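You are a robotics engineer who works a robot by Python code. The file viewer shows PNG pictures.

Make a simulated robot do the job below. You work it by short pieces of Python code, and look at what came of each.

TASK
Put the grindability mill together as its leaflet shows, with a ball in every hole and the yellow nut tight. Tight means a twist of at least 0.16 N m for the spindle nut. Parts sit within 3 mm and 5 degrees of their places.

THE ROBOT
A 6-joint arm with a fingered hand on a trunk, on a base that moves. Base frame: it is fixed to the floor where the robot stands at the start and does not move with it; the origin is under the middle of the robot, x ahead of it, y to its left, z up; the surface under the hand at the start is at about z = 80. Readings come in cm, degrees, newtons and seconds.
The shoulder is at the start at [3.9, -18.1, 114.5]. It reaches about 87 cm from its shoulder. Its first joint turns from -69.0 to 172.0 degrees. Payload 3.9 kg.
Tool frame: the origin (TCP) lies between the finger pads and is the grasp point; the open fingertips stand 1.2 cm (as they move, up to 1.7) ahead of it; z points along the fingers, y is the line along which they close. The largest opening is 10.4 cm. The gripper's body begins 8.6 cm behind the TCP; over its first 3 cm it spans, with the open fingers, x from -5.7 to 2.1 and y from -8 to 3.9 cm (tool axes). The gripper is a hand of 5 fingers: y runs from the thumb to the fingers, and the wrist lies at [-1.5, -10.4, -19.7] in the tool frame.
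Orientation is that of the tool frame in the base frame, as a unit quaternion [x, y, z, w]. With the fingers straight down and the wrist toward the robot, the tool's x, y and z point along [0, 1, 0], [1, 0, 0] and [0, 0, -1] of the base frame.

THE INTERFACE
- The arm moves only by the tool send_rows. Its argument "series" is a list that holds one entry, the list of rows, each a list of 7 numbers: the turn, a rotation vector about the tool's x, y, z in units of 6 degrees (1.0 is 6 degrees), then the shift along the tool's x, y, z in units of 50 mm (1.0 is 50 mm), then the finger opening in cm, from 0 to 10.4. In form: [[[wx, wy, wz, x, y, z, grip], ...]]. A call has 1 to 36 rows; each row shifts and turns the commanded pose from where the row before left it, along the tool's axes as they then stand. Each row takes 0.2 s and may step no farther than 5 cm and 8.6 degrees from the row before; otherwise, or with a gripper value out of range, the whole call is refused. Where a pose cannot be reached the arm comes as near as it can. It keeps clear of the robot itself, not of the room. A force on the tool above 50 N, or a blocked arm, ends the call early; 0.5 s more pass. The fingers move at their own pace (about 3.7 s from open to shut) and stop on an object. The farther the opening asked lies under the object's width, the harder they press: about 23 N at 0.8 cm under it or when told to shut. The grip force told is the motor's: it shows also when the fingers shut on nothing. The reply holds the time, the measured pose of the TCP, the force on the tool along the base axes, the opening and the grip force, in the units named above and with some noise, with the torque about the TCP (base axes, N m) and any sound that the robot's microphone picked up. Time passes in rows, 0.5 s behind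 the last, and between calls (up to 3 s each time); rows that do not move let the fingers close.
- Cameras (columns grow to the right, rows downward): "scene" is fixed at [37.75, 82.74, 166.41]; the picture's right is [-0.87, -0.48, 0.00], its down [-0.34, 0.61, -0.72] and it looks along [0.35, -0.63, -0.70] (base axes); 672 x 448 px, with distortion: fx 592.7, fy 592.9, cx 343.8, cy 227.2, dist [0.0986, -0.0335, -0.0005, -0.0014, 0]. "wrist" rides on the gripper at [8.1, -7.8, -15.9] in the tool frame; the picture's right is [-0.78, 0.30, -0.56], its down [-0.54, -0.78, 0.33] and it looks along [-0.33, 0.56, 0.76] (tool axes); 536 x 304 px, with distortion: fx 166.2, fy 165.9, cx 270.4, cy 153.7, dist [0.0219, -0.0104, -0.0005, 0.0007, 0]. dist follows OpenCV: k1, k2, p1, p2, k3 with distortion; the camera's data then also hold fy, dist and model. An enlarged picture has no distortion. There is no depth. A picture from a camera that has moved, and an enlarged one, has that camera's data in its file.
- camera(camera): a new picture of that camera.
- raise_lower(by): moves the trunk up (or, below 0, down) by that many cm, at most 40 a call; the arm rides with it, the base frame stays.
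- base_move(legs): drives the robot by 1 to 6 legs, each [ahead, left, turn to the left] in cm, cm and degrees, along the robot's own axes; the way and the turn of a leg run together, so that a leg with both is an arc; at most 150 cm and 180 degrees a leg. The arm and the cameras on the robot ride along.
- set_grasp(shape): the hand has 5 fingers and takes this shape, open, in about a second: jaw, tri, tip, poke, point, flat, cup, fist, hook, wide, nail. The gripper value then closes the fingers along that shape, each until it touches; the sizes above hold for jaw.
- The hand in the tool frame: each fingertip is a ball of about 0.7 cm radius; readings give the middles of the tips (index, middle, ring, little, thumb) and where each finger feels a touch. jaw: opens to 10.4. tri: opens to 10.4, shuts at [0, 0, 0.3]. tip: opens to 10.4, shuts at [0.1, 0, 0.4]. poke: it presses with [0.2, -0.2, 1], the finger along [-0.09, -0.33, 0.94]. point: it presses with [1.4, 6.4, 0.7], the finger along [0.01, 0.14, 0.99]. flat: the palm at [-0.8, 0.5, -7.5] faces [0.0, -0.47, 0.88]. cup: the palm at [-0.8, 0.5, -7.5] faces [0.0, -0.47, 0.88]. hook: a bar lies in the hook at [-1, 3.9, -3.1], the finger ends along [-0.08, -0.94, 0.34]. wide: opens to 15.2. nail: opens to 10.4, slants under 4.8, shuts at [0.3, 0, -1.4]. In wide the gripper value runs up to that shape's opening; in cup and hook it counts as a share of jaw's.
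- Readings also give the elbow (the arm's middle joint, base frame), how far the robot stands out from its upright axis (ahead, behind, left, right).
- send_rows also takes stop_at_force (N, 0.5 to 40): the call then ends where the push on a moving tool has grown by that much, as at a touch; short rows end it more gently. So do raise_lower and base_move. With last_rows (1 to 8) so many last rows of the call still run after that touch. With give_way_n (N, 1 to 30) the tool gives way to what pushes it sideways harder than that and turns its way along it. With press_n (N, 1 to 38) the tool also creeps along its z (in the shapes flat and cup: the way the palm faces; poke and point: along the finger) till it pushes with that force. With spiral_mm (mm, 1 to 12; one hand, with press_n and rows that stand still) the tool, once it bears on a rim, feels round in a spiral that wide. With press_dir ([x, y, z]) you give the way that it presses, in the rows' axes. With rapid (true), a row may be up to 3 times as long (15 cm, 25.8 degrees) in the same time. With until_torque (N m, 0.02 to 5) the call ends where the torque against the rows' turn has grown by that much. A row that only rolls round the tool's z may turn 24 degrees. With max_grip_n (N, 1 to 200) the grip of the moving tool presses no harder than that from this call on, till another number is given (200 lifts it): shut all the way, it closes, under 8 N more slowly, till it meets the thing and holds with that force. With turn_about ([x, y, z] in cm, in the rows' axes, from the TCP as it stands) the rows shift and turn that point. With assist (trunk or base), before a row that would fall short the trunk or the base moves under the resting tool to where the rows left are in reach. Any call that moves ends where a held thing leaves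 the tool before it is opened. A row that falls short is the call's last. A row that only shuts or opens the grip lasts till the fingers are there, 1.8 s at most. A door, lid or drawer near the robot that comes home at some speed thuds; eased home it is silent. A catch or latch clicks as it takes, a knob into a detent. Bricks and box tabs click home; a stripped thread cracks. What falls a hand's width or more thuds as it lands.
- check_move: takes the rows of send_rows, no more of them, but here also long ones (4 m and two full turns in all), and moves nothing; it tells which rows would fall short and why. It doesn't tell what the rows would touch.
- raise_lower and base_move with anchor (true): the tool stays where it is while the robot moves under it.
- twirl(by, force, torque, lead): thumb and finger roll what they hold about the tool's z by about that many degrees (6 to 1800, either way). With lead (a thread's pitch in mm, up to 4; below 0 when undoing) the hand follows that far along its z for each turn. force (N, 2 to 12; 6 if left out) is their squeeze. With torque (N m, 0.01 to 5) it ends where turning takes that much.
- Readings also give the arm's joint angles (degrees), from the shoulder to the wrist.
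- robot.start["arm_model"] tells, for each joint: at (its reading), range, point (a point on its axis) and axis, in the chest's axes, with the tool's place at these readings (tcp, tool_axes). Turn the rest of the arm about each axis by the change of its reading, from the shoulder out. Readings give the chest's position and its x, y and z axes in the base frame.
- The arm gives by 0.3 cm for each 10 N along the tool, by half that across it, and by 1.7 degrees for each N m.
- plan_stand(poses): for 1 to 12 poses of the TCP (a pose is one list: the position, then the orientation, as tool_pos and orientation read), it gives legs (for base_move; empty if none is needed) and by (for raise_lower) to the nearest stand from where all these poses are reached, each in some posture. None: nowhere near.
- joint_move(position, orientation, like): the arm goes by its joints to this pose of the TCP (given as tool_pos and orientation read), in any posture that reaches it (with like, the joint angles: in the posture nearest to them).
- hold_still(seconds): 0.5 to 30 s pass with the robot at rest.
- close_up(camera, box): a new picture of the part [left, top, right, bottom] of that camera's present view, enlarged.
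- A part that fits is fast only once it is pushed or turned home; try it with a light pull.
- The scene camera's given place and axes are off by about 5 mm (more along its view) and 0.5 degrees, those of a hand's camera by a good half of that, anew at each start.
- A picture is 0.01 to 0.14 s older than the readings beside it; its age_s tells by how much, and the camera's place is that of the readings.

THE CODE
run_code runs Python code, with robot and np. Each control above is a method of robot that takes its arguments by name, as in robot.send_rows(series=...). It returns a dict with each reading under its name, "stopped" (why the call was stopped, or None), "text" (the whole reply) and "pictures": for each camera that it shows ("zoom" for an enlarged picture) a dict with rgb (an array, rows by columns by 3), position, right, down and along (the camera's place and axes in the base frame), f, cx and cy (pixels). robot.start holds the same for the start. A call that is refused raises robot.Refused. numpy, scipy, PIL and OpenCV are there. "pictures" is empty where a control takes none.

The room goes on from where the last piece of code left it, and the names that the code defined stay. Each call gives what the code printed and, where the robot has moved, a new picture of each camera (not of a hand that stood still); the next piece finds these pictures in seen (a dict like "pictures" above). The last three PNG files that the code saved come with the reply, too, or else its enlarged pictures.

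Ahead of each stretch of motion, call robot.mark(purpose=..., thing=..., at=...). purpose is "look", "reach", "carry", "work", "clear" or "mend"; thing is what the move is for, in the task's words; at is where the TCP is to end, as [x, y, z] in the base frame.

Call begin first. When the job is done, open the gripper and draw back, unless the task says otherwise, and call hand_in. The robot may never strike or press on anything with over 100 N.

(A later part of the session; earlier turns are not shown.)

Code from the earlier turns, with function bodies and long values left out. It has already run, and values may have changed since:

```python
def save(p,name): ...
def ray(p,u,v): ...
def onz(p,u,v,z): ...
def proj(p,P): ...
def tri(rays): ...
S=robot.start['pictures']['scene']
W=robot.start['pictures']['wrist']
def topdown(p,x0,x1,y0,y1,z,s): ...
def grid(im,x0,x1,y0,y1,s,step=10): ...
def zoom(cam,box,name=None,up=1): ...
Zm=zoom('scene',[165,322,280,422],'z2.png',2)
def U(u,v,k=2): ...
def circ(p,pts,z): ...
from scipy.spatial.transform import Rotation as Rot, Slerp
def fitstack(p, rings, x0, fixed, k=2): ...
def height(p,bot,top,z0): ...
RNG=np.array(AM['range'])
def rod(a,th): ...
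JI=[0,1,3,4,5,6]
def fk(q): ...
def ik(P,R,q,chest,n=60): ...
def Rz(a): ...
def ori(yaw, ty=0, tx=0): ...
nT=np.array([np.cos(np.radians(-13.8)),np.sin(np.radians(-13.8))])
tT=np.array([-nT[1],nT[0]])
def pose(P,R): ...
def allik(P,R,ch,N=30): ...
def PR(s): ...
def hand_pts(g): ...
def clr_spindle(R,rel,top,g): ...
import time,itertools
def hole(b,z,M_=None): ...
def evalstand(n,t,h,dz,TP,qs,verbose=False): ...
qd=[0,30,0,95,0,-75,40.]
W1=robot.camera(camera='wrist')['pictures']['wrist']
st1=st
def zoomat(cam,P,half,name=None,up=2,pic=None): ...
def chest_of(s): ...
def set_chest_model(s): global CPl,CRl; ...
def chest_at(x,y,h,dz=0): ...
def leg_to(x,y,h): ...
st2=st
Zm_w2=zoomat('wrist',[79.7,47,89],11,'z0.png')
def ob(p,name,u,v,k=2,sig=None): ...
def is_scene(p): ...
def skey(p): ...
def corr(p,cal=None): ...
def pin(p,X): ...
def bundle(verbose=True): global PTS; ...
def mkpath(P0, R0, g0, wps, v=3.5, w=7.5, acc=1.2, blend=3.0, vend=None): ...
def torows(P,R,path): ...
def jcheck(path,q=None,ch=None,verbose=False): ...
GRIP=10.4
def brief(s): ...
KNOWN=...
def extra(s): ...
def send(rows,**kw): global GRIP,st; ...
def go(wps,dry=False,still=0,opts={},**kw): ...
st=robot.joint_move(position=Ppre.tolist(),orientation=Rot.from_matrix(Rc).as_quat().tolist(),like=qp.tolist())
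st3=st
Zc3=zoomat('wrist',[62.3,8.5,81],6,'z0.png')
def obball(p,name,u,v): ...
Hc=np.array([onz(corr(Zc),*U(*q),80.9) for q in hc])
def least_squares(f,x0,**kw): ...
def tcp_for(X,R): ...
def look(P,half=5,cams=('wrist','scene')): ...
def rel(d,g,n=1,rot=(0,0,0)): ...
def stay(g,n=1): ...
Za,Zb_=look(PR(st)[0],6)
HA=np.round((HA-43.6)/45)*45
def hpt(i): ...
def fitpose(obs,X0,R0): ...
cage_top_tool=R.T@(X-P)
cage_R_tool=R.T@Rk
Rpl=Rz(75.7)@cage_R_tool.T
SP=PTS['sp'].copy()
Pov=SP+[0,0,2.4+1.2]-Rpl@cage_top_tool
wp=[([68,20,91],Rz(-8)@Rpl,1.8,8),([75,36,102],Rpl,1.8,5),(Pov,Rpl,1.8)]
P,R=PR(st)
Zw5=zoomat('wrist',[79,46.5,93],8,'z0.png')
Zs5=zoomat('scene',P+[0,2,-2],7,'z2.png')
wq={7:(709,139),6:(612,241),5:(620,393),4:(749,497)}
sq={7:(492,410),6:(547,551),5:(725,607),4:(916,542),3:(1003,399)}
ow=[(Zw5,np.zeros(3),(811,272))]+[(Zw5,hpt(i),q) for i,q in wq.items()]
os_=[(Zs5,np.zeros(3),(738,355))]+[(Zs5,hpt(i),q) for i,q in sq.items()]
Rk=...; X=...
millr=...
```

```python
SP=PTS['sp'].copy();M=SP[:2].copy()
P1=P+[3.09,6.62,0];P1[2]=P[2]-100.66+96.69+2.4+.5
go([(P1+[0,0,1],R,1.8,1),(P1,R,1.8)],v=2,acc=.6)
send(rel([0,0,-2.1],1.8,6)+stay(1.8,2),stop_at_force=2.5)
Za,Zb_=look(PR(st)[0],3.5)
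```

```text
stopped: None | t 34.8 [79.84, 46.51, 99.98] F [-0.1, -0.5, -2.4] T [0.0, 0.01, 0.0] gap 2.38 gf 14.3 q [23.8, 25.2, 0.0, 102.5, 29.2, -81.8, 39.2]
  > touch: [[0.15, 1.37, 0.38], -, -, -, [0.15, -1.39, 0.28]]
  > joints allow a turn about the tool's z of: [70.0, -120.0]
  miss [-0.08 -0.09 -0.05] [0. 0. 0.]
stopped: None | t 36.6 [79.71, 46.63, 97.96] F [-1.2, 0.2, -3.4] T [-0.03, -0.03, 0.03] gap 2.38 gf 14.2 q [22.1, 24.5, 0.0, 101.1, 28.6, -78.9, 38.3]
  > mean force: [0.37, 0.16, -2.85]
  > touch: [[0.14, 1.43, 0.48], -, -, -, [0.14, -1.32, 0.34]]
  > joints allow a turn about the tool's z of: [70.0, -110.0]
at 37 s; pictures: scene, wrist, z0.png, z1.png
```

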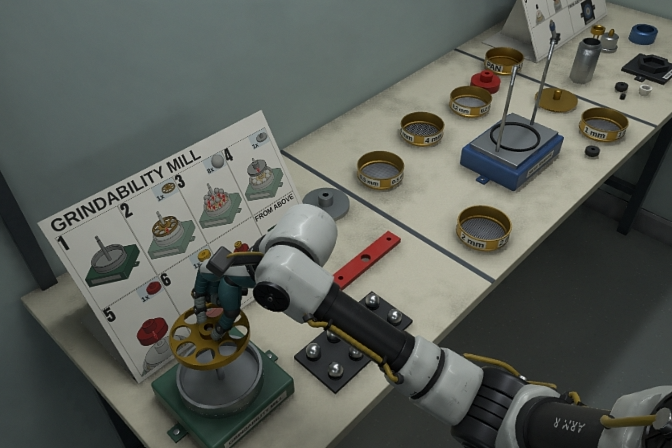

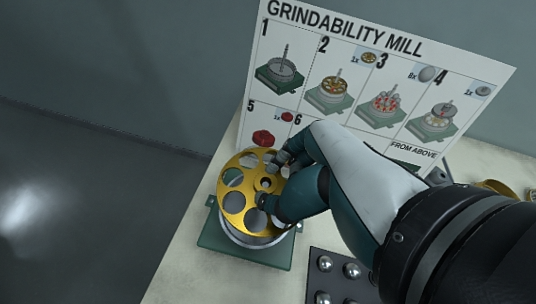

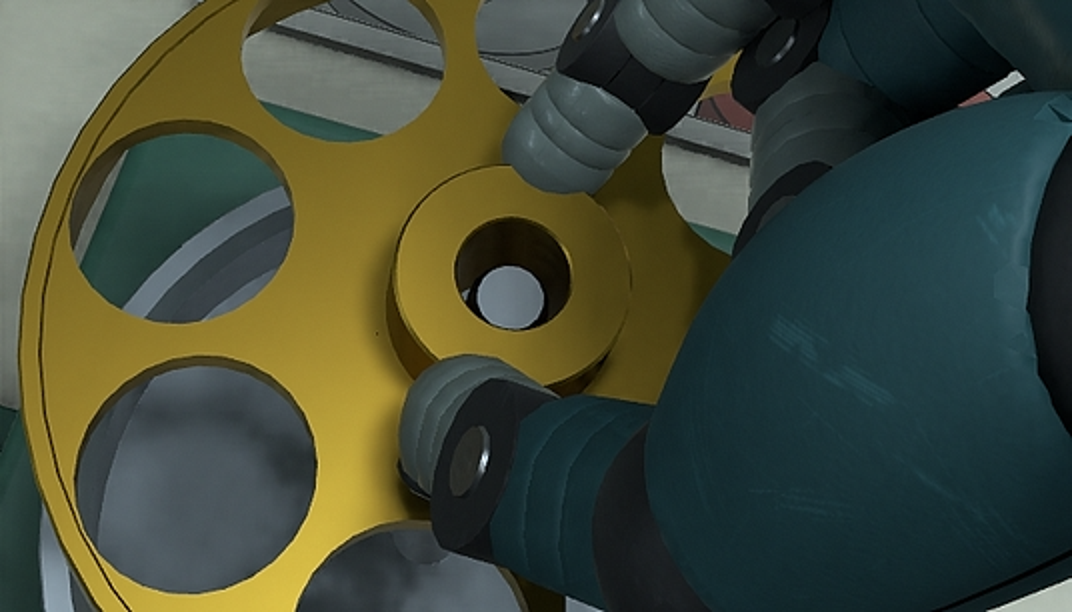

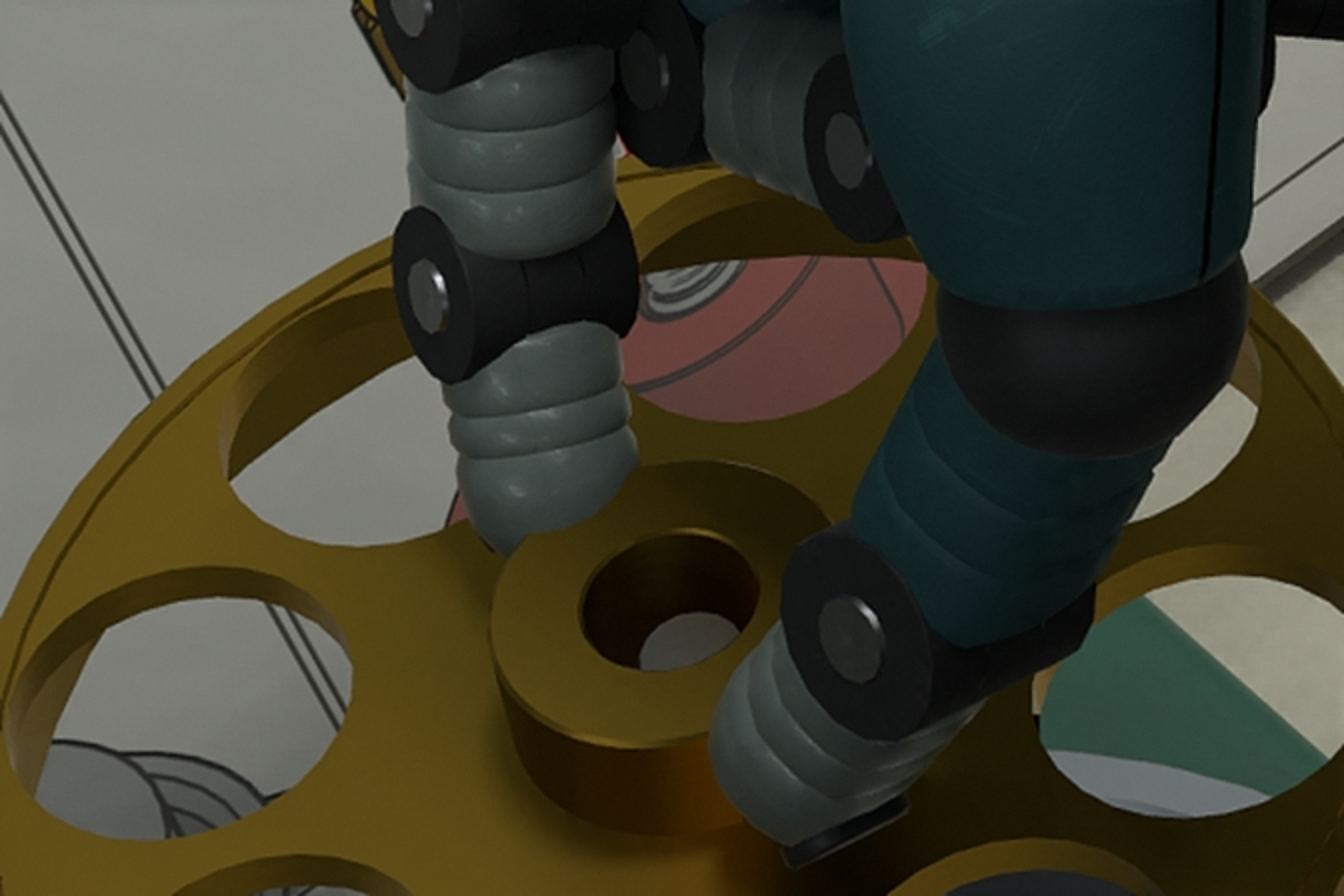

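```python
Xb,e=tri([ray(corr(Za),*U(513,273)),ray(corr(Zb_),*U(670,599))]);print(Xb,e)
Xs,e=tri([ray(corr(Za),*U(510,297)),ray(corr(Zm),*U(552,73))]);print(Xs,e,Xs-Xb)
print(onz(corr(Za),*U(510,297),96.69),PR(st)[1].T@(Za['position']-PR(st)[0]))
```

```text
[80.13 46.66 97.48] [np.float64(0.016756118505573334), np.float64(0.01675611850553861)]
[80.14 46.59 96.68] [np.float64(0.0077251130046831545), np.float64(0.007725113004684121)] [ 0.01 -0.06 -0.8 ]
[80.14 46.6  96.69] [  8.11  -7.77 -15.97]
at 37 s; pictures: none, as the robot has not moved
```

```python
send(rel([0.01,-0.05,-.4],1.8,1)+rel([0,0,-9.2],1.8,19)+rel([0,0,-1.2],1.8,8),stop_at_force=3.5)
Za,Zb_=look(np.r_[M,88],7)
```

```text
stopped: stopped in row 28: the force on the tool changed by as much as was asked; the commanded pose now lies on the row's line, as far along as the tool got | t 43.0 [80.0, 46.41, 87.47] F [-1.7, 0.6, -1.4] T [-0.01, 0.0, 0.03] gap 2.35 gf 14.2 q [17.3, 20.3, 0.0, 89.0, 26.3, -63.7, 31.6]
  > touch: [[0.12, 1.42, 0.38], -, -, -, [0.08, -1.35, 0.26]]
  > joints allow a turn about the tool's z of: [110.0, -80.0]
  > stopped in row 28: the force on the tool changed by as much as was asked; the commanded pose now lies on the row's line, as far along as the tool got
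at 43 s; pictures: scene, wrist, z0.png, z1.png
```

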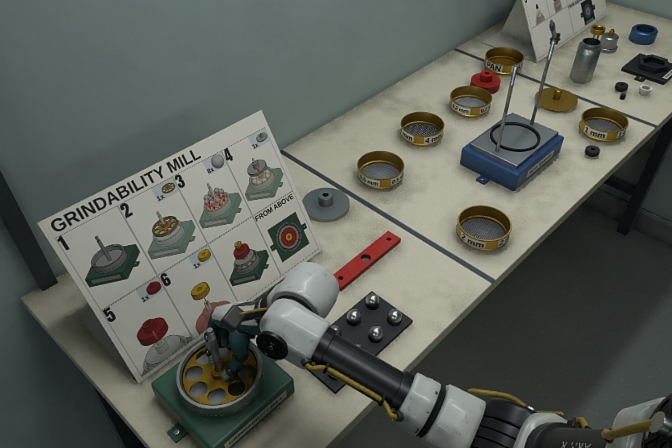

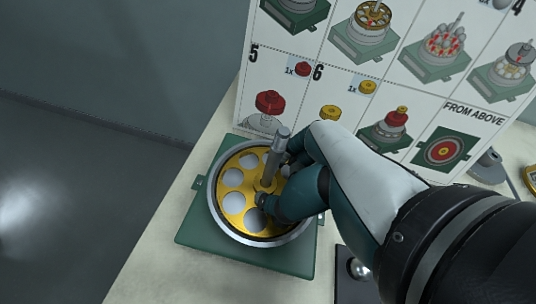

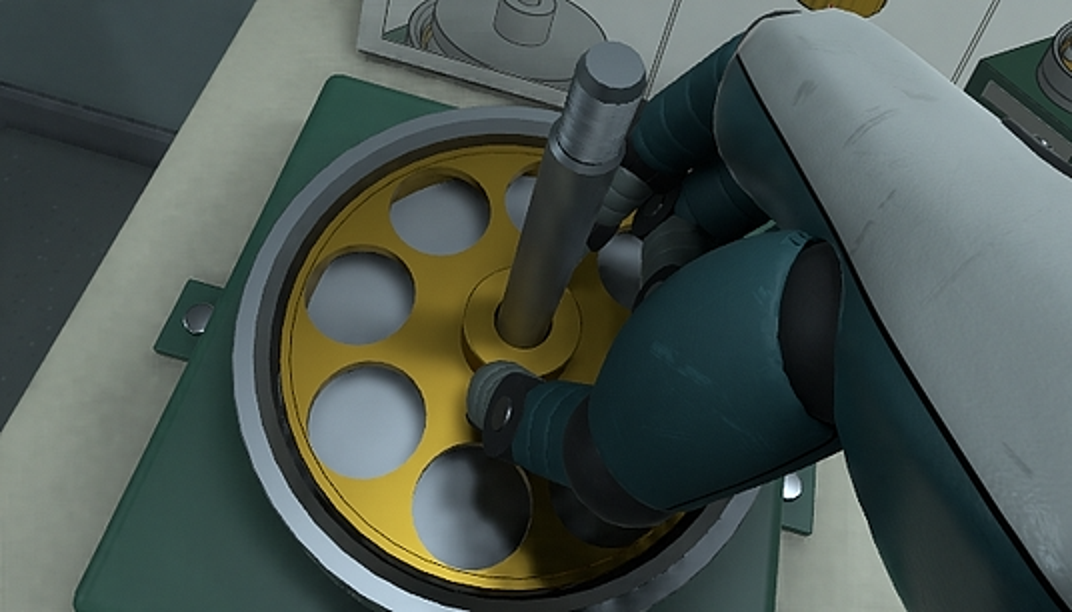

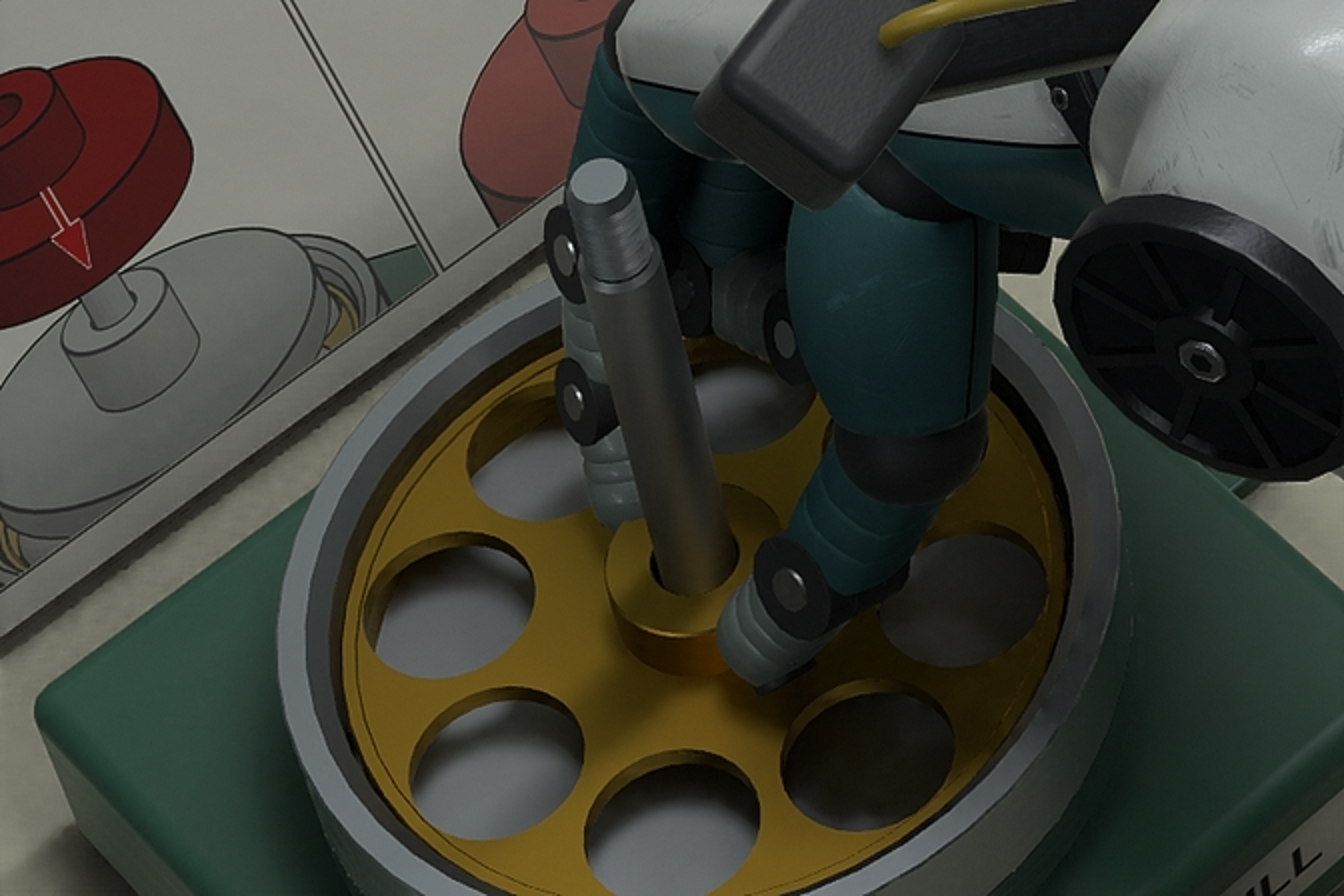

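```python
ob(Za,'sp',616,65);ob(Za,'boltL',197,318)
wq={7:(440,211),6:(360,295),5:(367,421),4:(472,505)};sq={7:(450,605),6:(497,763),5:(672,830),4:(868,756)}
for i in wq: ob(Za,f'mh{i}',*wq[i]);ob(Zb_,f'mh{i}',*sq[i])
bundle(False);SP=PTS['sp'].copy();M=SP[:2].copy();print(SP)
X,Rk,rv,e=fitpose([(Za,hpt(i),q) for i,q in wq.items()]+[(Zb_,hpt(i),q) for i,q in sq.items()],np.r_[M,87],Rz(75.7));print(X,rv,e)
for i in wq: d=PTS[f'mh{i}']-SP;print(PTS[f'mh{i}'],np.hypot(*d[:2]),np.degrees(np.arctan2(d[1],d[0])))
P5=np.array([76.83,39.98,101.1]);R5=R
for n,a,b in (('DIP',(857,117),(615,203)),('PIP',(931,37),(611,50)),('IP',(786,385),(843,361)),('itip',(838,192),(673,300)),('ttip',(778,368),(812,425))):
    X,e=tri([ray(corr(Zw5),*U(*a)),ray(corr(Zs5),*U(*b))]);print(n,R5.T@(X-P5),e[0])
print([PTS[f'b{i}'] for i in range(8)])
```

```text
rms 0.46323982464518143 max 2.770033817446777 
s [-0.19 -0.1   0.17  0.54 -0.03  0.22] [0.15 0.15 0.13 0.09 0.09 0.07] 
w [ 0.08  0.13  0.11 -0.07  0.24  0.06] [0.06 0.05 0.11 0.09 0.09 0.07]
[80.08 46.6  96.72]
[79.99 46.7  87.18] [-0.56 -0.5  -0.46] 0.02884111610727759
[83.44 48.71 86.08] 3.9646283017920823 32.142876234397555
[81.01 50.56 86.07] 4.072365217399119 76.78944368613831
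[77.99 50.15 85.97] 4.12409422125583 120.50346188382689
[76.15 47.7  86.  ] 4.089160063317304 164.356510619288
DIP [ 0.61  3.01 -0.8 ] 0.016991153006665424
PIP [ 0.94  3.64 -3.29] 0.0036605477317887864
IP [ 0.55 -2.69 -1.52] 0.012139316522810488
itip [-0.26  2.14  0.61] 0.06352635783469418
ttip [-0.15 -1.78  0.4 ] 0.019309115985833635
[array([65.91, 35.42, 81.96]), array([64.62, 30.65, 82.06]), array([63.32, 25.78, 82.01]), array([62.03, 20.88, 81.96]), array([70.96, 34.07, 81.97]), array([69.68, 29.21, 81.92]), array([68.38, 24.39, 81.93]), array([67.1 , 19.55, 81.94])]
at 43 s; pictures: none, as the robot has not moved
```

```python
CC=np.array([80.03,46.65]);ZP=86.03;HB=[30.8+45*k for k in range(8)]
def hole(b,z): return np.r_[CC+4.05*np.array([np.cos(np.radians(b)),np.sin(np.radians(b))]),z]
def hand2(g):
    h=g/2+.7
    return np.r_[hand_pts(g),[[sx*.4,-h,1.0,.12] for sx in(-1,1)],[[sx*.35,h+.3,.9,.12] for sx in(-1,1)]]
HH=np.r_[hand2(2.3),hand2(3.4)];PC=np.array([.03,0,.36])
def clr_mill(X,R,filled,H=HH):
    Q=X+(H[:,:3]-PC)@R.T;r=np.hypot(*(Q[:,:2]-M).T);z=Q[:,2];rad=H[:,3]
    sp=(np.hypot(r,np.maximum(0,z-96.4))-rad-.59).min()
    low=min((np.hypot(np.maximum(0,r-1.39),np.maximum(0,z-87.17))-rad).min(),(z-ZP-rad).min(),(np.hypot(np.maximum(0,np.abs(r-6.2)-.35),np.maximum(0,z-86.68))-rad).min())
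    for b in filled: low=min(low,(np.linalg.norm(Q-hole(b,ZP),axis=1)-rad-1.27).min())
    return sp,low
ch=chest_of(st);qn=np.array(st['joint angles'])
order=[3,4,5,6,7,2,1,0]
for n,k in enumerate(order):
    b=HB[k];filled=[HB[j] for j in order[:n]];out=[]
    for ty in ((5,10,15,20) if n<5 else (-25,-30,-35)):
        for yaw in range(-90,61,10):
            R=ori(yaw,ty)
            for z in np.arange(86.9,88.3,.1):
                sp,low=clr_mill(hole(b,z),R,filled)
                if low>.15:break
            if sp<.9 or low<.15: continue
            q,e=ik(tcp_for(hole(b,z),R),R,qn,ch);q2,e2=ik(tcp_for(hole(b,z+4),R),R,q,ch)
            m=min(np.minimum(x-RNG[:,0],RNG[:,1]-x)[JI].min() for x in (q,q2))
            if max(e,e2)<.1 and m>10 and q[3]>35: out.append((round(z,1),yaw,ty,round(sp,1),round(m)))
    print(b,[tuple(float(v) for v in o) for o in sorted(out,key=lambda o:(o[0],abs(o[1]+10)))[:14]])
```

```text
165.8 [(87.4, -90.0, 5.0, 1.8, 14.0), (87.4, -90.0, 10.0, 2.5, 17.0), (87.4, -90.0, 15.0, 2.8, 18.0), (87.4, -90.0, 20.0, 2.8, 18.0), (87.7, -50.0, 10.0, 1.0, 25.0), (87.7, -50.0, 15.0, 1.2, 26.0), (87.7, -50.0, 20.0, 1.3, 28.0), (87.7, -60.0, 5.0, 1.0, 21.0), (87.7, -60.0, 10.0, 1.6, 22.0), (87.7, -60.0, 15.0, 1.7, 23.0), (87.7, -60.0, 20.0, 1.7, 25.0), (87.7, -70.0, 5.0, 1.2, 20.0), (87.7, -70.0, 10.0, 2.0, 21.0), (87.7, -70.0, 15.0, 2.1, 21.0)]
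210.8 [(87.5, -40.0, 15.0, 2.6, 35.0), (87.5, -40.0, 20.0, 2.6, 37.0), (87.6, -40.0, 5.0, 1.6, 31.0), (87.6, -40.0, 10.0, 2.3, 33.0), (87.6, -50.0, 5.0, 1.8, 28.0), (87.6, -50.0, 10.0, 2.6, 30.0), (87.6, -50.0, 15.0, 2.9, 32.0), (87.6, -50.0, 20.0, 2.9, 33.0), (87.7, -10.0, 10.0, 1.3, 38.0), (87.7, -10.0, 15.0, 1.4, 41.0), (87.7, -10.0, 20.0, 1.4, 44.0), (87.7, -20.0, 5.0, 1.0, 34.0), (87.7, -20.0, 10.0, 1.8, 36.0), (87.7, -20.0, 15.0, 1.9, 40.0)]
255.8 [(87.3, 0.0, 5.0, 1.7, 39.0), (87.3, 0.0, 10.0, 2.4, 41.0), (87.4, 0.0, 15.0, 2.7, 42.0), (87.4, 0.0, 20.0, 2.7, 45.0), (87.6, 10.0, 5.0, 1.4, 39.0), (87.6, 10.0, 15.0, 2.4, 40.0), (87.6, 10.0, 20.0, 2.4, 41.0), (87.6, -70.0, 10.0, 1.0, 27.0), (87.6, -70.0, 15.0, 1.2, 28.0), (87.6, -70.0, 20.0, 1.2, 29.0), (87.7, 10.0, 10.0, 2.1, 39.0), (87.7, 20.0, 5.0, 1.1, 37.0), (87.7, 20.0, 10.0, 1.9, 37.0), (87.7, 20.0, 15.0, 2.0, 37.0)]
300.8 [(87.4, 50.0, 5.0, 1.5, 28.0), (87.6, -20.0, 20.0, 1.3, 44.0), (87.6, -30.0, 20.0, 0.9, 41.0), (87.6, 40.0, 5.0, 1.8, 31.0), (87.6, 40.0, 10.0, 2.5, 30.0), (87.6, 40.0, 15.0, 2.8, 29.0), (87.7, -20.0, 10.0, 1.2, 39.0), (87.7, -20.0, 15.0, 1.3, 41.0), (87.9, 30.0, 10.0, 2.7, 34.0), (87.9, 30.0, 15.0, 3.1, 32.0), (87.9, 30.0, 20.0, 3.1, 31.0), (88.0, -10.0, 20.0, 1.7, 45.0), (88.0, 20.0, 10.0, 2.8, 37.0), (88.0, 20.0, 15.0, 2.8, 36.0)]
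345.8 [(87.6, 20.0, 15.0, 1.1, 38.0), (87.6, 20.0, 20.0, 1.1, 37.0), (87.9, 30.0, 10.0, 1.5, 34.0), (87.9, 30.0, 15.0, 1.5, 34.0), (87.9, 30.0, 20.0, 1.5, 33.0), (88.1, 40.0, 5.0, 1.4, 32.0), (88.1, 40.0, 10.0, 1.9, 31.0), (88.1, 50.0, 5.0, 1.9, 29.0)]
120.8 [(87.5, 10.0, -30.0, 1.1, 17.0), (87.5, 10.0, -35.0, 1.6, 15.0), (87.5, 20.0, -35.0, 1.9, 18.0), (87.6, 20.0, -25.0, 0.9, 23.0), (87.6, 20.0, -30.0, 1.4, 20.0), (87.7, 0.0, -35.0, 1.2, 14.0), (87.7, 30.0, -35.0, 2.1, 21.0), (87.8, 30.0, -25.0, 1.1, 26.0), (87.8, 30.0, -30.0, 1.6, 24.0), (88.0, 40.0, -25.0, 1.3, 30.0), (88.0, 40.0, -30.0, 1.7, 28.0), (88.1, 40.0, -35.0, 2.2, 26.0), (88.1, 60.0, -35.0, 2.2, 36.0), (88.2, 50.0, -25.0, 1.4, 35.0)]
75.8 [(87.4, -30.0, -30.0, 1.2, 14.0), (87.4, -30.0, -35.0, 1.7, 14.0), (87.6, 40.0, -25.0, 1.3, 29.0), (87.6, 40.0, -30.0, 1.2, 27.0), (87.6, 40.0, -35.0, 1.2, 25.0), (87.7, -20.0, -25.0, 1.0, 15.0), (87.7, -20.0, -30.0, 1.5, 14.0), (87.7, -20.0, -35.0, 2.0, 13.0), (87.8, 30.0, -25.0, 1.6, 26.0), (87.8, 30.0, -30.0, 1.6, 23.0), (87.8, 30.0, -35.0, 1.6, 21.0), (87.9, -10.0, -25.0, 1.2, 16.0), (87.9, -10.0, -30.0, 1.7, 15.0), (87.9, -10.0, -35.0, 2.2, 14.0)]
30.8 [(87.6, -10.0, -25.0, 1.4, 19.0), (87.6, -10.0, -30.0, 1.4, 18.0), (87.6, -10.0, -35.0, 1.3, 17.0), (87.6, 0.0, -25.0, 1.0, 21.0), (87.6, 0.0, -30.0, 1.0, 19.0), (87.6, 0.0, -35.0, 1.0, 18.0), (87.9, -20.0, -30.0, 1.8, 17.0), (87.9, -20.0, -35.0, 1.7, 16.0), (88.0, -20.0, -25.0, 1.5, 18.0), (88.1, -30.0, -35.0, 2.1, 16.0), (88.2, -30.0, -25.0, 1.5, 18.0), (88.2, -30.0, -30.0, 1.9, 17.0), (88.2, -40.0, -25.0, 1.3, 18.0)]
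at 43 s; pictures: none, as the robot has not moved
```

```python
BALL=np.array([PTS[f'b{i}'] for i in range(8)]);BALL[:,2]=81.98
PLAN=[(165.8,-55,15,87.7),(210.8,-40,15,87.55),(255.8,0,12,87.45),(300.8,40,12,87.6),(345.8,20,15,87.65),(120.8,15,-30,87.6),(75.8,-25,-30,87.6),(30.8,-10,-28,87.65)]
Sc=corr(S);L0=onz(Sc,138,381,79.95);L1=onz(Sc,321,252,79.95);eL=(L1-L0)/np.linalg.norm(L1-L0)
o,d=ray(Sc,39,223);LT=o+d*((L0-o)@eL)/(d@eL);nL=np.cross(eL,LT-L0);nL/=np.linalg.norm(nL);nL*=np.sign(nL[2]);print(L0,LT,nL)
def clr_all(P,R,H,filled,tray):
    Q=P+H[:,:3]@R.T;r=np.hypot(*(Q[:,:2]-M).T);z=Q[:,2];rad=H[:,3]
    sp=min((np.hypot(r,np.maximum(0,z-96.4))-rad-.59).min(),((Q-L0)@nL-rad-1).min())
    low=min((np.hypot(np.maximum(0,r-1.39),np.maximum(0,z-87.17))-rad).min(),(np.hypot(np.maximum(0,r-6.5),np.maximum(0,z-ZP))-rad).min(),(np.hypot(np.maximum(0,np.abs(r-6.2)-.35),np.maximum(0,z-86.68))-rad).min(),(z-80.6-rad).min())
    a=np.abs((Q[:,:2]-M)@nT)-8;b=np.abs((Q[:,:2]-M)@tT)-8
    low=min(low,(np.sqrt(np.maximum(a,0)**2+np.maximum(b,0)**2+np.maximum(z-83.8,0)**2)-rad).min())
    for c in [hole(b,ZP) for b in filled]+[BALL[i] for i in tray]: low=min(low,(np.linalg.norm(Q-c,axis=1)-rad-1.27).min())
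    return sp,low
HO=hand2(3.7);HCl=np.r_[hand2(2.3),[[*PC,1.27]]]
def rmix(A,B,s): return Slerp([0,1],Rot.from_matrix([A,B]))(s).as_matrix()
def plan_route(P0,R0,P1,R1,g,H,filled,tray,q,ch=None,N=500,seed=0):
    rg=np.random.default_rng(seed)
    def wps(x): return [(P0+[x[0],x[1],x[2]],R0,g,2),((P0+P1)/2+x[6:9],rmix(R0,R1,np.clip(x[9],0,1)),g,7),(P1+[x[3],x[4],x[5]],R1,g,2)]
    def cost(x):
        path=mkpath(P0,R0,g,wps(x),v=1.0,w=2.2,acc=1.0);c=len(path)*.3;Ps=np.array([P0]+[p[0] for p in path]);c+=np.linalg.norm(np.diff(Ps,axis=0),axis=1).sum()+3*(np.linalg.norm(np.diff(Ps,2,axis=0),axis=1)**2).sum();ms=9;ml=9
        for p,r,_ in path:
            sp,low=clr_all(p,r,H,filled,tray);d=min(np.linalg.norm(p-P0),np.linalg.norm(p-P1))
            c+=30*max(0,min(1.8,.7+.2*d)-sp)+30*max(0,min(1.5,.1+.25*max(0,d-1))-low);ms=min(ms,sp);ml=min(ml,low)
        return c,ms,ml
    best=None
    for m in ([0,0,6],[-6,4,6],[4,-5,6],[-9,9,7],[0,3,17]):
        x=np.r_[0,0,3,0,0,3.5,m,.5];c=cost(x)
        if best is None or c[0]<best[0][0]: best=(c,x)
    for i in range(N):
        x=best[1]+rg.normal(size=10)*np.array([.8,.8,.8,.8,.8,.8,2,2,2,.1])*(rg.random(10)<.4)*(1.3-i/N);x[[2,5]]=np.maximum(x[[2,5]],2.5);c=cost(x)
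        if c[0]<best[0][0]: best=(c,x)
    w=wps(best[1]);return w,np.round(best[0],2),best[1],jcheck(mkpath(P0,R0,g,w),q,ch)
for n,(b,yaw,ty,z) in enumerate(PLAN):
    tray=list(range(n+1,8));o=[]
    for y2 in (-55,-40,-25,-10,0,15,25,40):
        R=ori(y2,ty);Pk=tcp_for(BALL[n],R);q,e=ik(Pk,R,qd,ch);o.append((y2,round(float(clr_all(Pk,R,HO,[],tray)[1]),2),round(q[1]),round(q[5]),round(float(e),1)))
    print(n,yaw,ty,o)
```

```text
[93.99 51.53 79.95] [109.28  47.13 104.99] [-0.81  0.23  0.54]
0 -55 15 [(-55, 0.53, 26, -66, 0.0), (-40, 0.53, 33, -57, 0.0), (-25, 0.53, 39, -49, 0.0), (-10, 0.35, 45, -45, 0.0), (0, 0.48, 48, -46, 0.0), (15, 0.53, 49, -52, 0.0), (25, 0.53, 48, -60, 0.0), (40, 0.53, 45, -74, 0.0)]
1 -40 15 [(-55, 0.53, 36, -61, 0.0), (-40, 0.53, 43, -50, 0.0), (-25, 0.53, 49, -41, 0.0), (-10, 0.39, 54, -37, 0.0), (0, 0.53, 56, -39, 0.0), (15, 0.53, 55, -50, 0.0), (25, 0.53, 53, -60, 0.0), (40, 0.53, 49, -75, 0.0)]
2 0 12 [(-55, 0.54, 44, -57, 0.0), (-40, 0.54, 50, -45, 0.0), (-25, 0.52, 56, -36, 0.0), (-10, 0.38, 60, -32, 0.0), (0, 0.54, 61, -35, 0.0), (15, 0.54, 60, -48, 0.0), (25, 0.54, 57, -58, 0.0), (40, 0.54, 52, -75, 0.0)]
3 40 12 [(-55, 0.54, 53, -49, 0.0), (-40, 0.54, 58, -36, 0.0), (-25, 0.53, 62, -27, 0.0), (-10, 0.37, 66, -28, 0.0), (0, 0.52, 65, -35, 0.0), (15, 0.54, 62, -52, 0.0), (25, 0.54, 58, -64, 0.0), (40, 0.54, 52, -81, 0.0)]
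4 20 15 [(-55, 0.53, 24, -64, 0.0), (-40, 0.53, 30, -57, 0.0), (-25, 0.53, 35, -52, 0.0), (-10, 0.53, 40, -51, 0.0), (0, 0.53, 42, -53, 0.0), (15, 0.53, 42, -61, 0.0), (25, 0.53, 41, -68, 0.0), (40, 0.53, 39, -80, 0.0)]
5 15 -30 [(-55, 0.52, 14, -83, 0.0), (-40, 0.52, 15, -76, 0.0), (-25, 0.52, 18, -69, 0.0), (-10, 0.52, 22, -61, 0.0), (0, 0.52, 25, -55, 0.0), (15, 0.52, 31, -48, 0.0), (25, 0.52, 36, -43, 0.0), (40, 0.52, 43, -39, 0.0)]
6 -25 -30 [(-55, 0.52, 20, -81, 0.0), (-40, 0.52, 22, -74, 0.0), (-25, 0.52, 25, -66, 0.0), (-10, 0.52, 29, -57, 0.0), (0, 0.52, 33, -51, 0.0), (15, 0.52, 39, -42, 0.0), (25, 0.52, 44, -37, 0.0), (40, 0.52, 51, -33, 0.0)]
7 -10 -28 [(-55, 0.52, 26, -77, 0.0), (-40, 0.52, 28, -70, 0.0), (-25, 0.52, 32, -62, 0.0), (-10, 0.52, 37, -52, 0.0), (0, 0.52, 41, -46, 0.0), (15, 0.52, 47, -36, 0.0), (25, 0.52, 51, -32, 0.0), (40, 0.52, 57, -31, 0.0)]
at 43 s; pictures: none, as the robot has not moved
```

```python
EST=list(PR(st));EST[0]=EST[0]*.5+.5*(Za['position']-EST[1]@[8.09,-7.81,-15.88]);print(EST[0])
def send(rows,**kw):
    global st,GRIP
    for i in range(0,len(rows),36):
        rr=rows[i:i+36];st=robot.send_rows(series=[rr],**kw);GRIP=rr[-1][6];brief(st)
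        for l in st['text'].split('\n'):
            if not l.startswith(KNOWN+('joints allow','stopped in')): print('  >',l)
        P,R=EST
        for r in rr: P=P+R@np.array(r[3:6])*5;R=R@Rot.from_rotvec(np.radians(np.array(r[:3])*6)).as_matrix()
        Pm,Rm=PR(st)
        if st['stopped'] or np.linalg.norm(Pm-P)>.5 or any(k in kw for k in('press_n','give_way_n','turn_about')): EST[:]=Pm,Rm
        else: EST[:]=P+.35*(Pm-P),rmix(R,Rm,.35)
        if st['stopped']:break
    return st
def go(wps,dry=False,still=0,pre=[],post=[],opts={},**kw):
    P,R=EST;path=mkpath(P,R,pre[-1][6] if pre else GRIP,wps,**kw);c=jcheck(path,verbose=dry==2)
    if dry or c['err']>.5 or c['dq']>25: print(c)
    rows=pre+torows(P,R,path)+[[0,0,0,0,0,0,float(path[-1][2])]]*still+post
    if dry: print(robot.check_move(series=[rows[:36]])['text']);return
    assert c['err']<.8 and c['dq']<=30
    send(rows,**opts);P,R=PR(st)
    print('  miss',P-wps[-1][0],np.degrees(Rot.from_matrix(R@wps[-1][1].T).as_rotvec()))
    return st
def pickori(n): return rmix(EST[1],ori(*PLAN[n][1:3]),.6)
Rk=pickori(0);Pk=tcp_for(BALL[0],Rk)
t0=time.time();w,c,x,j=plan_route(*EST,Pk,Rk,3.7,HO,[],range(1,8),st['joint angles']);print(c,x,j,time.time()-t0)
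for p,r,g in mkpath(*EST,3.7,w): print(p,np.round(clr_all(p,r,HO,[],range(8)),2))
```

```text
[79.86 46.45 87.44]
[12.39  0.97  0.21] [-2.33 -2.86  2.5  10.42  6.59  8.94  3.26  0.78  6.42  0.66] {'n': 7, 'err': 0.01, 'dq': 8, 'margin': 40, 'elz': 99, 'q6': 64, 'q': array([ 13.,  20.,   0., 100.,   6., -75.,  54.])} 1.3398520946502686
[79.46 45.95 87.88] [0.97 0.22]
[78.47 44.74 88.93] [1.39 1.17]
[77.14 43.05 90.32] [3.15 2.54]
[76.52 42.22 90.91] [4.37 3.03]
[76.25 41.87 91.2 ] [5.05 3.33]
[76.22 41.86 91.25] [5.19 3.4 ]
[76.24 41.89 91.25] [5.1  3.41]
at 43 s; pictures: none, as the robot has not moved
```

```python
def plan_route(P0,R0,P1,R1,g,H,filled,tray,q,ch=None,N=600,seed=0):
    rg=np.random.default_rng(seed)
    def wps(x): return [(P0+x[0:3],R0,g,2.5),((P0+P1)/2+x[6:9],rmix(R0,R1,np.clip(x[9],0,1)),g,7),(P1+x[3:6],R1,g,2),(P1,R1,g)]
    def cost(x):
        path=mkpath(P0,R0,g,wps(x),v=1.0,w=2.2,acc=1.0);c=len(path)*.3;Ps=np.array([P0]+[p[0] for p in path]);c+=np.linalg.norm(np.diff(Ps,axis=0),axis=1).sum()+3*(np.linalg.norm(np.diff(Ps,2,axis=0),axis=1)**2).sum();ms=9;ml=9
        for p,r,_ in path:
            sp,low=clr_all(p,r,H,filled,tray);d=min(np.linalg.norm(p-P0),np.linalg.norm(p-P1))
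            c+=30*max(0,min(1.8,.7+.2*d)-sp)+30*max(0,min(1.5,.1+.25*max(0,d-1))-low);ms=min(ms,sp);ml=min(ml,low)
        return c,ms,ml
    best=None
    for m in ([0,0,6],[-6,4,6],[4,-5,6],[-9,9,7],[0,3,17],[-3,14,7],[10,-2,7]):
        x=np.r_[0,0,3,0,0,3.5,m,.5];c=cost(x)
        if best is None or c[0]<best[0][0]: best=(c,x)
    for i in range(N):
        x=best[1]+rg.normal(size=10)*np.array([.8,.8,.8,.8,.8,.8,2,2,2,.1])*(rg.random(10)<.4)*(1.2-i/N);x[[2,5]]=np.maximum(x[[2,5]],3)
        for a in (0,3):
            h=np.hypot(x[a],x[a+1]);lim=.6*x[a+2]*(1 if (P0,0,0,P1)[a][2]>85 else .3)
            if h>lim: x[a:a+2]*=lim/h
        c=cost(x)
        if c[0]<best[0][0]: best=(c,x)
    w=wps(best[1]);return w,np.round(best[0],2),best[1],jcheck(mkpath(P0,R0,g,w),q,ch)
w,c,x,j=plan_route(*EST,Pk,Rk,3.7,HO,[],range(1,8),st['joint angles']);print(c,x,j)
SPD=dict(v=2.6,acc=.7,vend=.55,w=6.5)
for p,r,g in mkpath(*EST,3.7,w,**SPD): print(p,np.round(clr_all(p,r,HO,[],range(8)),2))
```

```text
[31.89  1.05  0.35] [-0.93 -1.54  3.    0.4   0.37  3.    1.44  0.32  4.85  0.51] {'n': 10, 'err': 0.01, 'dq': 7, 'margin': 36, 'elz': 100, 'q6': 53, 'q': array([-13.,  35.,   0., 103.,  12., -53.,  67.])}
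[79.74 46.24 87.84] [1.06 0.29]
[79.42 45.73 88.79] [1.07 0.86]
[78.56 44.72 89.96] [1.48 2.05]
[76.74 43.16 90.11] [3.17 2.33]
[74.84 41.69 89.63] [5.39 1.77]
[72.94 40.31 88.87] [7.67 2.21]
[71.08 39.   87.96] [9.95 3.39]
[69.23 37.73 86.96] [12.21  3.02]
[67.43 36.5  85.96] [14.43  1.9 ]
[66.34 35.73 84.7 ] [15.8   1.43]
[65.98 35.44 83.43] [16.27  0.8 ]
[65.86 35.34 82.62] [16.42  0.56]
[65.82 35.3  82.31] [16.37  0.53]
at 43 s; pictures: none, as the robot has not moved
```

```python
robot.mark(purpose='clear',thing='ball cage',at=EST[0].tolist())
send(stay(3.7))
robot.mark(purpose='reach',thing='ball',at=Pk.tolist())
go(w,**SPD)
Za,Zb_=look(BALL[0],3.5);Zmc=zoomat('scene',np.r_[M,87],7,'z2.png');print(st['fingertips'])
```

```text
stopped: None | t 44.3 [80.05, 46.4, 87.49] F [-0.9, -0.3, -0.6] T [0.02, 0.02, 0.01] gap 3.87 gf 0.2 q [17.4, 20.3, 0.0, 88.9, 26.3, -63.6, 31.6]
  > mean force: [-0.58, 0.25, -0.33]
stopped: None | t 47.8 [65.68, 35.38, 82.24] F [1.3, 1.0, -0.1] T [0.01, 0.03, 0.01] gap 3.88 gf 0.1 q [-13.4, 35.4, 0.0, 104.1, 11.9, -53.4, 67.3]
  miss [-0.14  0.08 -0.07] [-0.15 -0.27  0.35]
[[0.03, 2.51, 0.44], [-0.83, -0.4, -4.76], [-2.41, -0.66, -5.47], [-3.59, -0.82, -6.22], [0.01, -2.7, 0.31]]
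at 48 s; pictures: scene, wrist, z0.png, z1.png, z2.png
```

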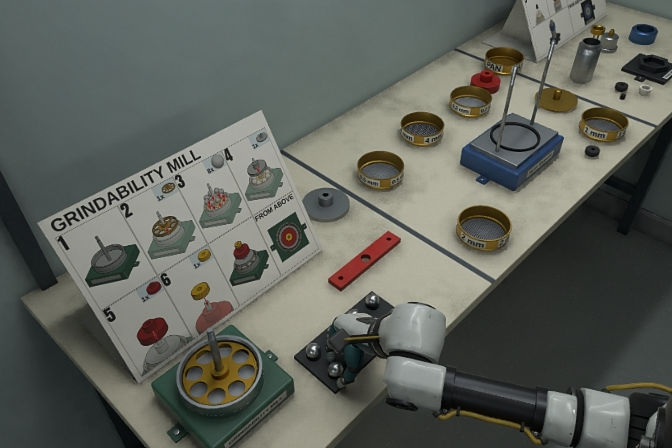

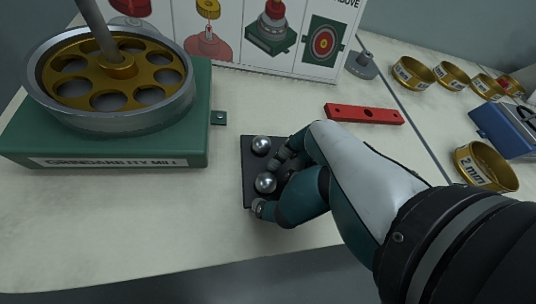

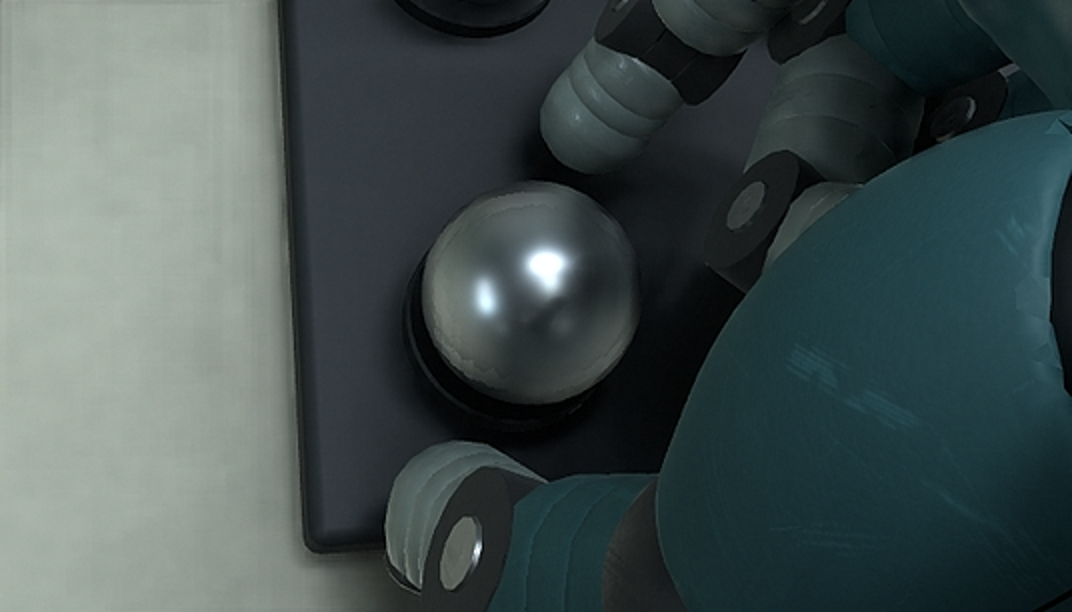

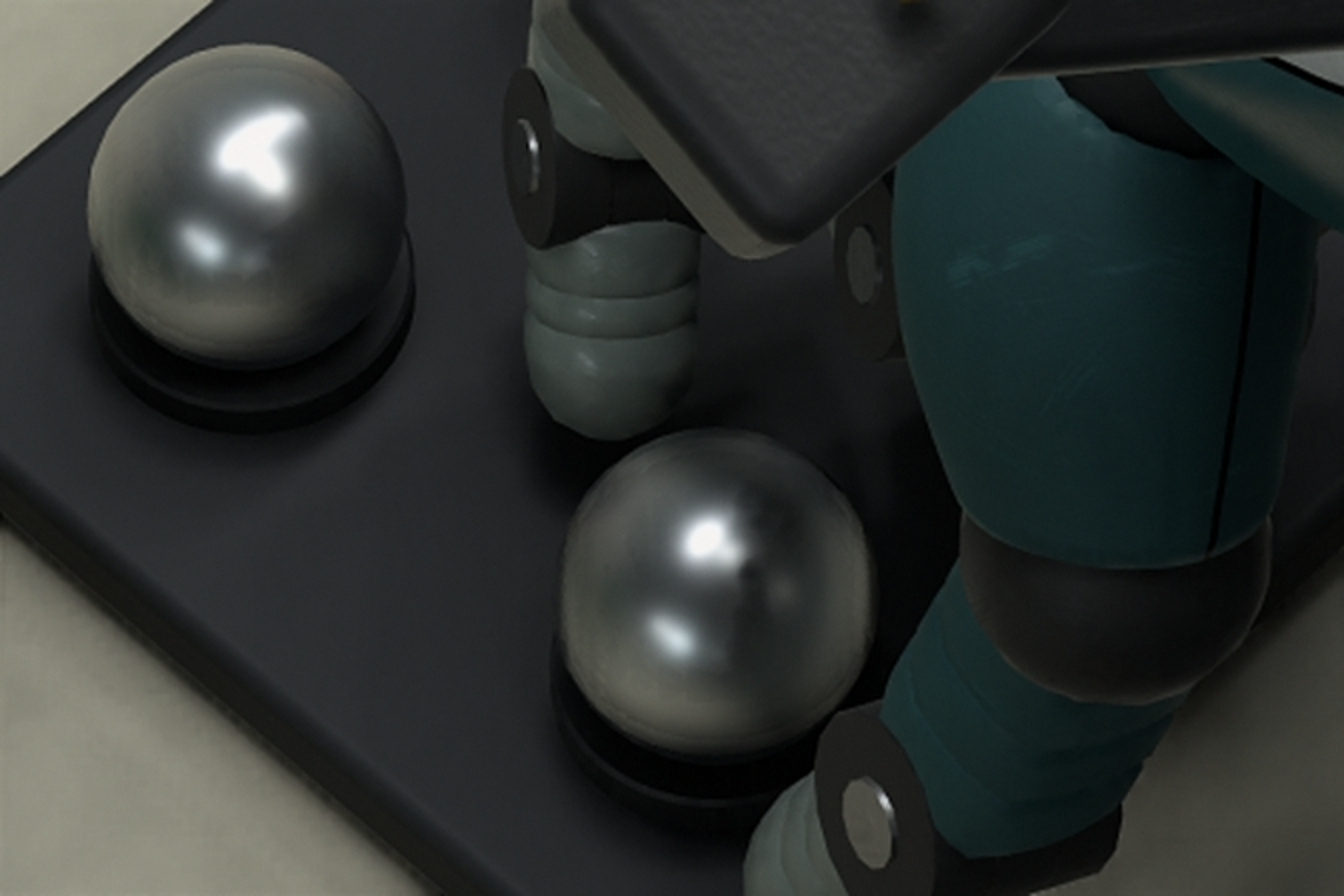

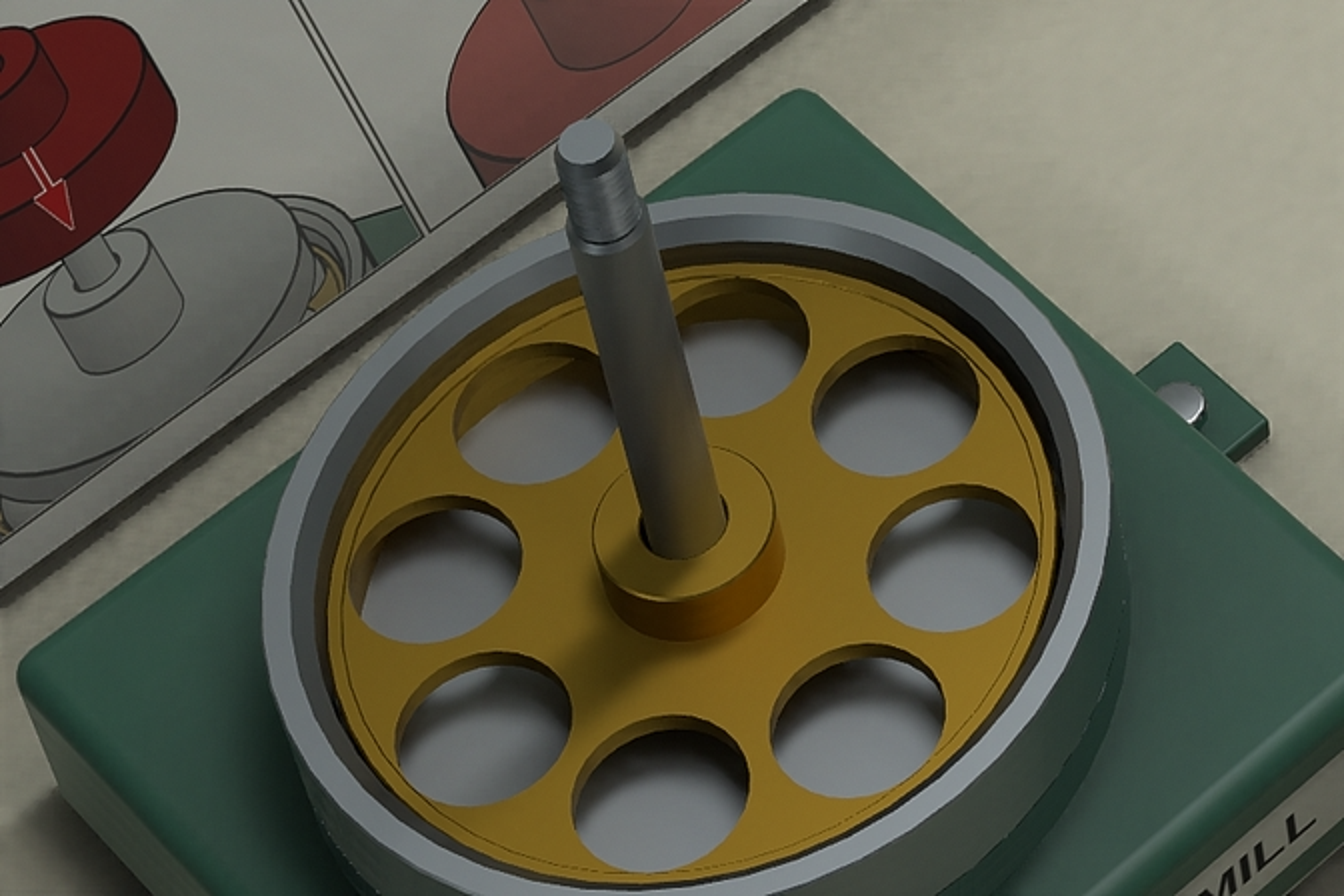

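```python
print((proj(corr(Za),BALL[0])+.5)*2-.5,(531,292))
def toolfrom(p):
    Rc=np.stack([p['right'],p['down'],p['along']],1);R=Rc@RCAM.T;return p['position']-R@PCAM,R
PCAM=np.array([8.08,-7.81,-15.88]);RCAM=Rot.from_matrix([PR(s)[1].T@np.stack([p['right'],p['down'],p['along']],1) for s,p in((robot.start,W),(st1,W1),(st2,Zm_w2),(st3,Zc3),(st,Za))]).mean().as_matrix()
Pt,Rt=toolfrom(Za);X,e=tri([ray(corr(Za),*U(531,292)),ray(corr(Zb_),*U(718,591))]);print(X,e,Rt.T@(X-Pt),Pt,EST[0])
print(Rt.T@(onz(corr(Za),*U(531,292),81.98)-Pt))
hq=[(437,568),(485,729),(661,793),(857,720),(952,557),(896,405),(727,347),(537,413)]
Hm=np.array([onz(corr(Zmc),*U(*q),85.95) for q in hq]);c=Hm.mean(0);print(c,np.hypot(*(Hm-c)[:,:2].T),np.degrees(np.arctan2(*(Hm-c).T[1::-1]))%360)
```

```text
[[522.31 295.7 ]] (531, 292)
[66.01 35.19 81.64] [np.float64(0.0030097224252864205), np.float64(0.0030097224252911134)] [-0.12  0.24  0.47] [65.81 35.3  82.13] [65.77 35.33 82.29]
[0.02 0.09 0.16]
[80.06 46.63 85.95] [4.   4.01 4.01 4.   4.   4.02 4.01 4.02] [ 30.01  75.45 120.16 165.04 210.27 255.14 299.97 345.41]
at 48 s; pictures: none, as the robot has not moved
```

```python
CC=np.array([80.06,46.63])
def hole(b,z): b=b-.6;return np.r_[CC+4.01*np.array([np.cos(np.radians(b)),np.sin(np.radians(b))]),z]
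def carry_ball(n):
    b,yaw,ty,z=PLAN[n];R1=ori(yaw,ty);P1=tcp_for(hole(b,z),R1);filled=[p[0] for p in PLAN[:n]]
    w,c,x,j=plan_route(*EST,P1,R1,1.6,HCl,filled,range(n+1,8),st['joint angles']);print(c,x,j)
    assert c[1]>.6 and c[2]>.05 and j['err']<.3 and j['dq']<22
    send(stay(1.6,2),max_grip_n=9)
    assert 2.0<st['finger_gap']<2.8 and st['grasp_force']>4
    robot.mark(purpose='carry',thing='ball',at=P1.tolist())
    go(w,**SPD)
carry_ball(0)
Za,Zb_=look(hole(PLAN[0][0],87),4.5);print(st['fingertips'])
```

```text
[29.57  1.44  0.2 ] [ 0.31  0.44  3.   -1.16 -1.38  3.    1.16  1.4   4.81  0.84] {'n': 9, 'err': 0.01, 'dq': 8, 'margin': 25, 'elz': 98, 'q6': 54, 'q': array([ 15.,   2.,   0.,  92., -23., -76.,  63.])}
stopped: None | t 49.5 [65.68, 35.39, 82.22] F [-0.1, -0.2, -0.7] T [-0.01, 0.02, 0.01] gap 2.15 gf 9.3 q [-13.4, 35.4, 0.0, 104.1, 11.8, -53.3, 67.3]
  > mean force: [-0.18, -0.14, 0.1]
  > touch: [[-0.06, 1.27, 0.25], -, -, -, [-0.03, -1.23, 0.24]]
stopped: None | t 52.9 [76.17, 47.48, 88.02] F [0.1, 0.3, -1.2] T [-0.02, 0.01, -0.04] gap 2.14 gf 9.0 q [15.5, 1.8, 0.0, 93.1, -23.2, -77.2, 63.2]
  > touch: [[0.02, 1.28, 0.38], -, -, -, [0.01, -1.2, 0.18]]
  miss [ 0.09 -0.1  -0.02] [0.14 0.23 0.  ]
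[[0.02, 1.66, 0.36], [-0.78, -0.22, -5.91], [-2.54, -0.38, -6.58], [-3.74, -0.61, -7.05], [-0.08, -1.81, 0.34]]
at 53 s; pictures: scene, wrist, z0.png, z1.png
```

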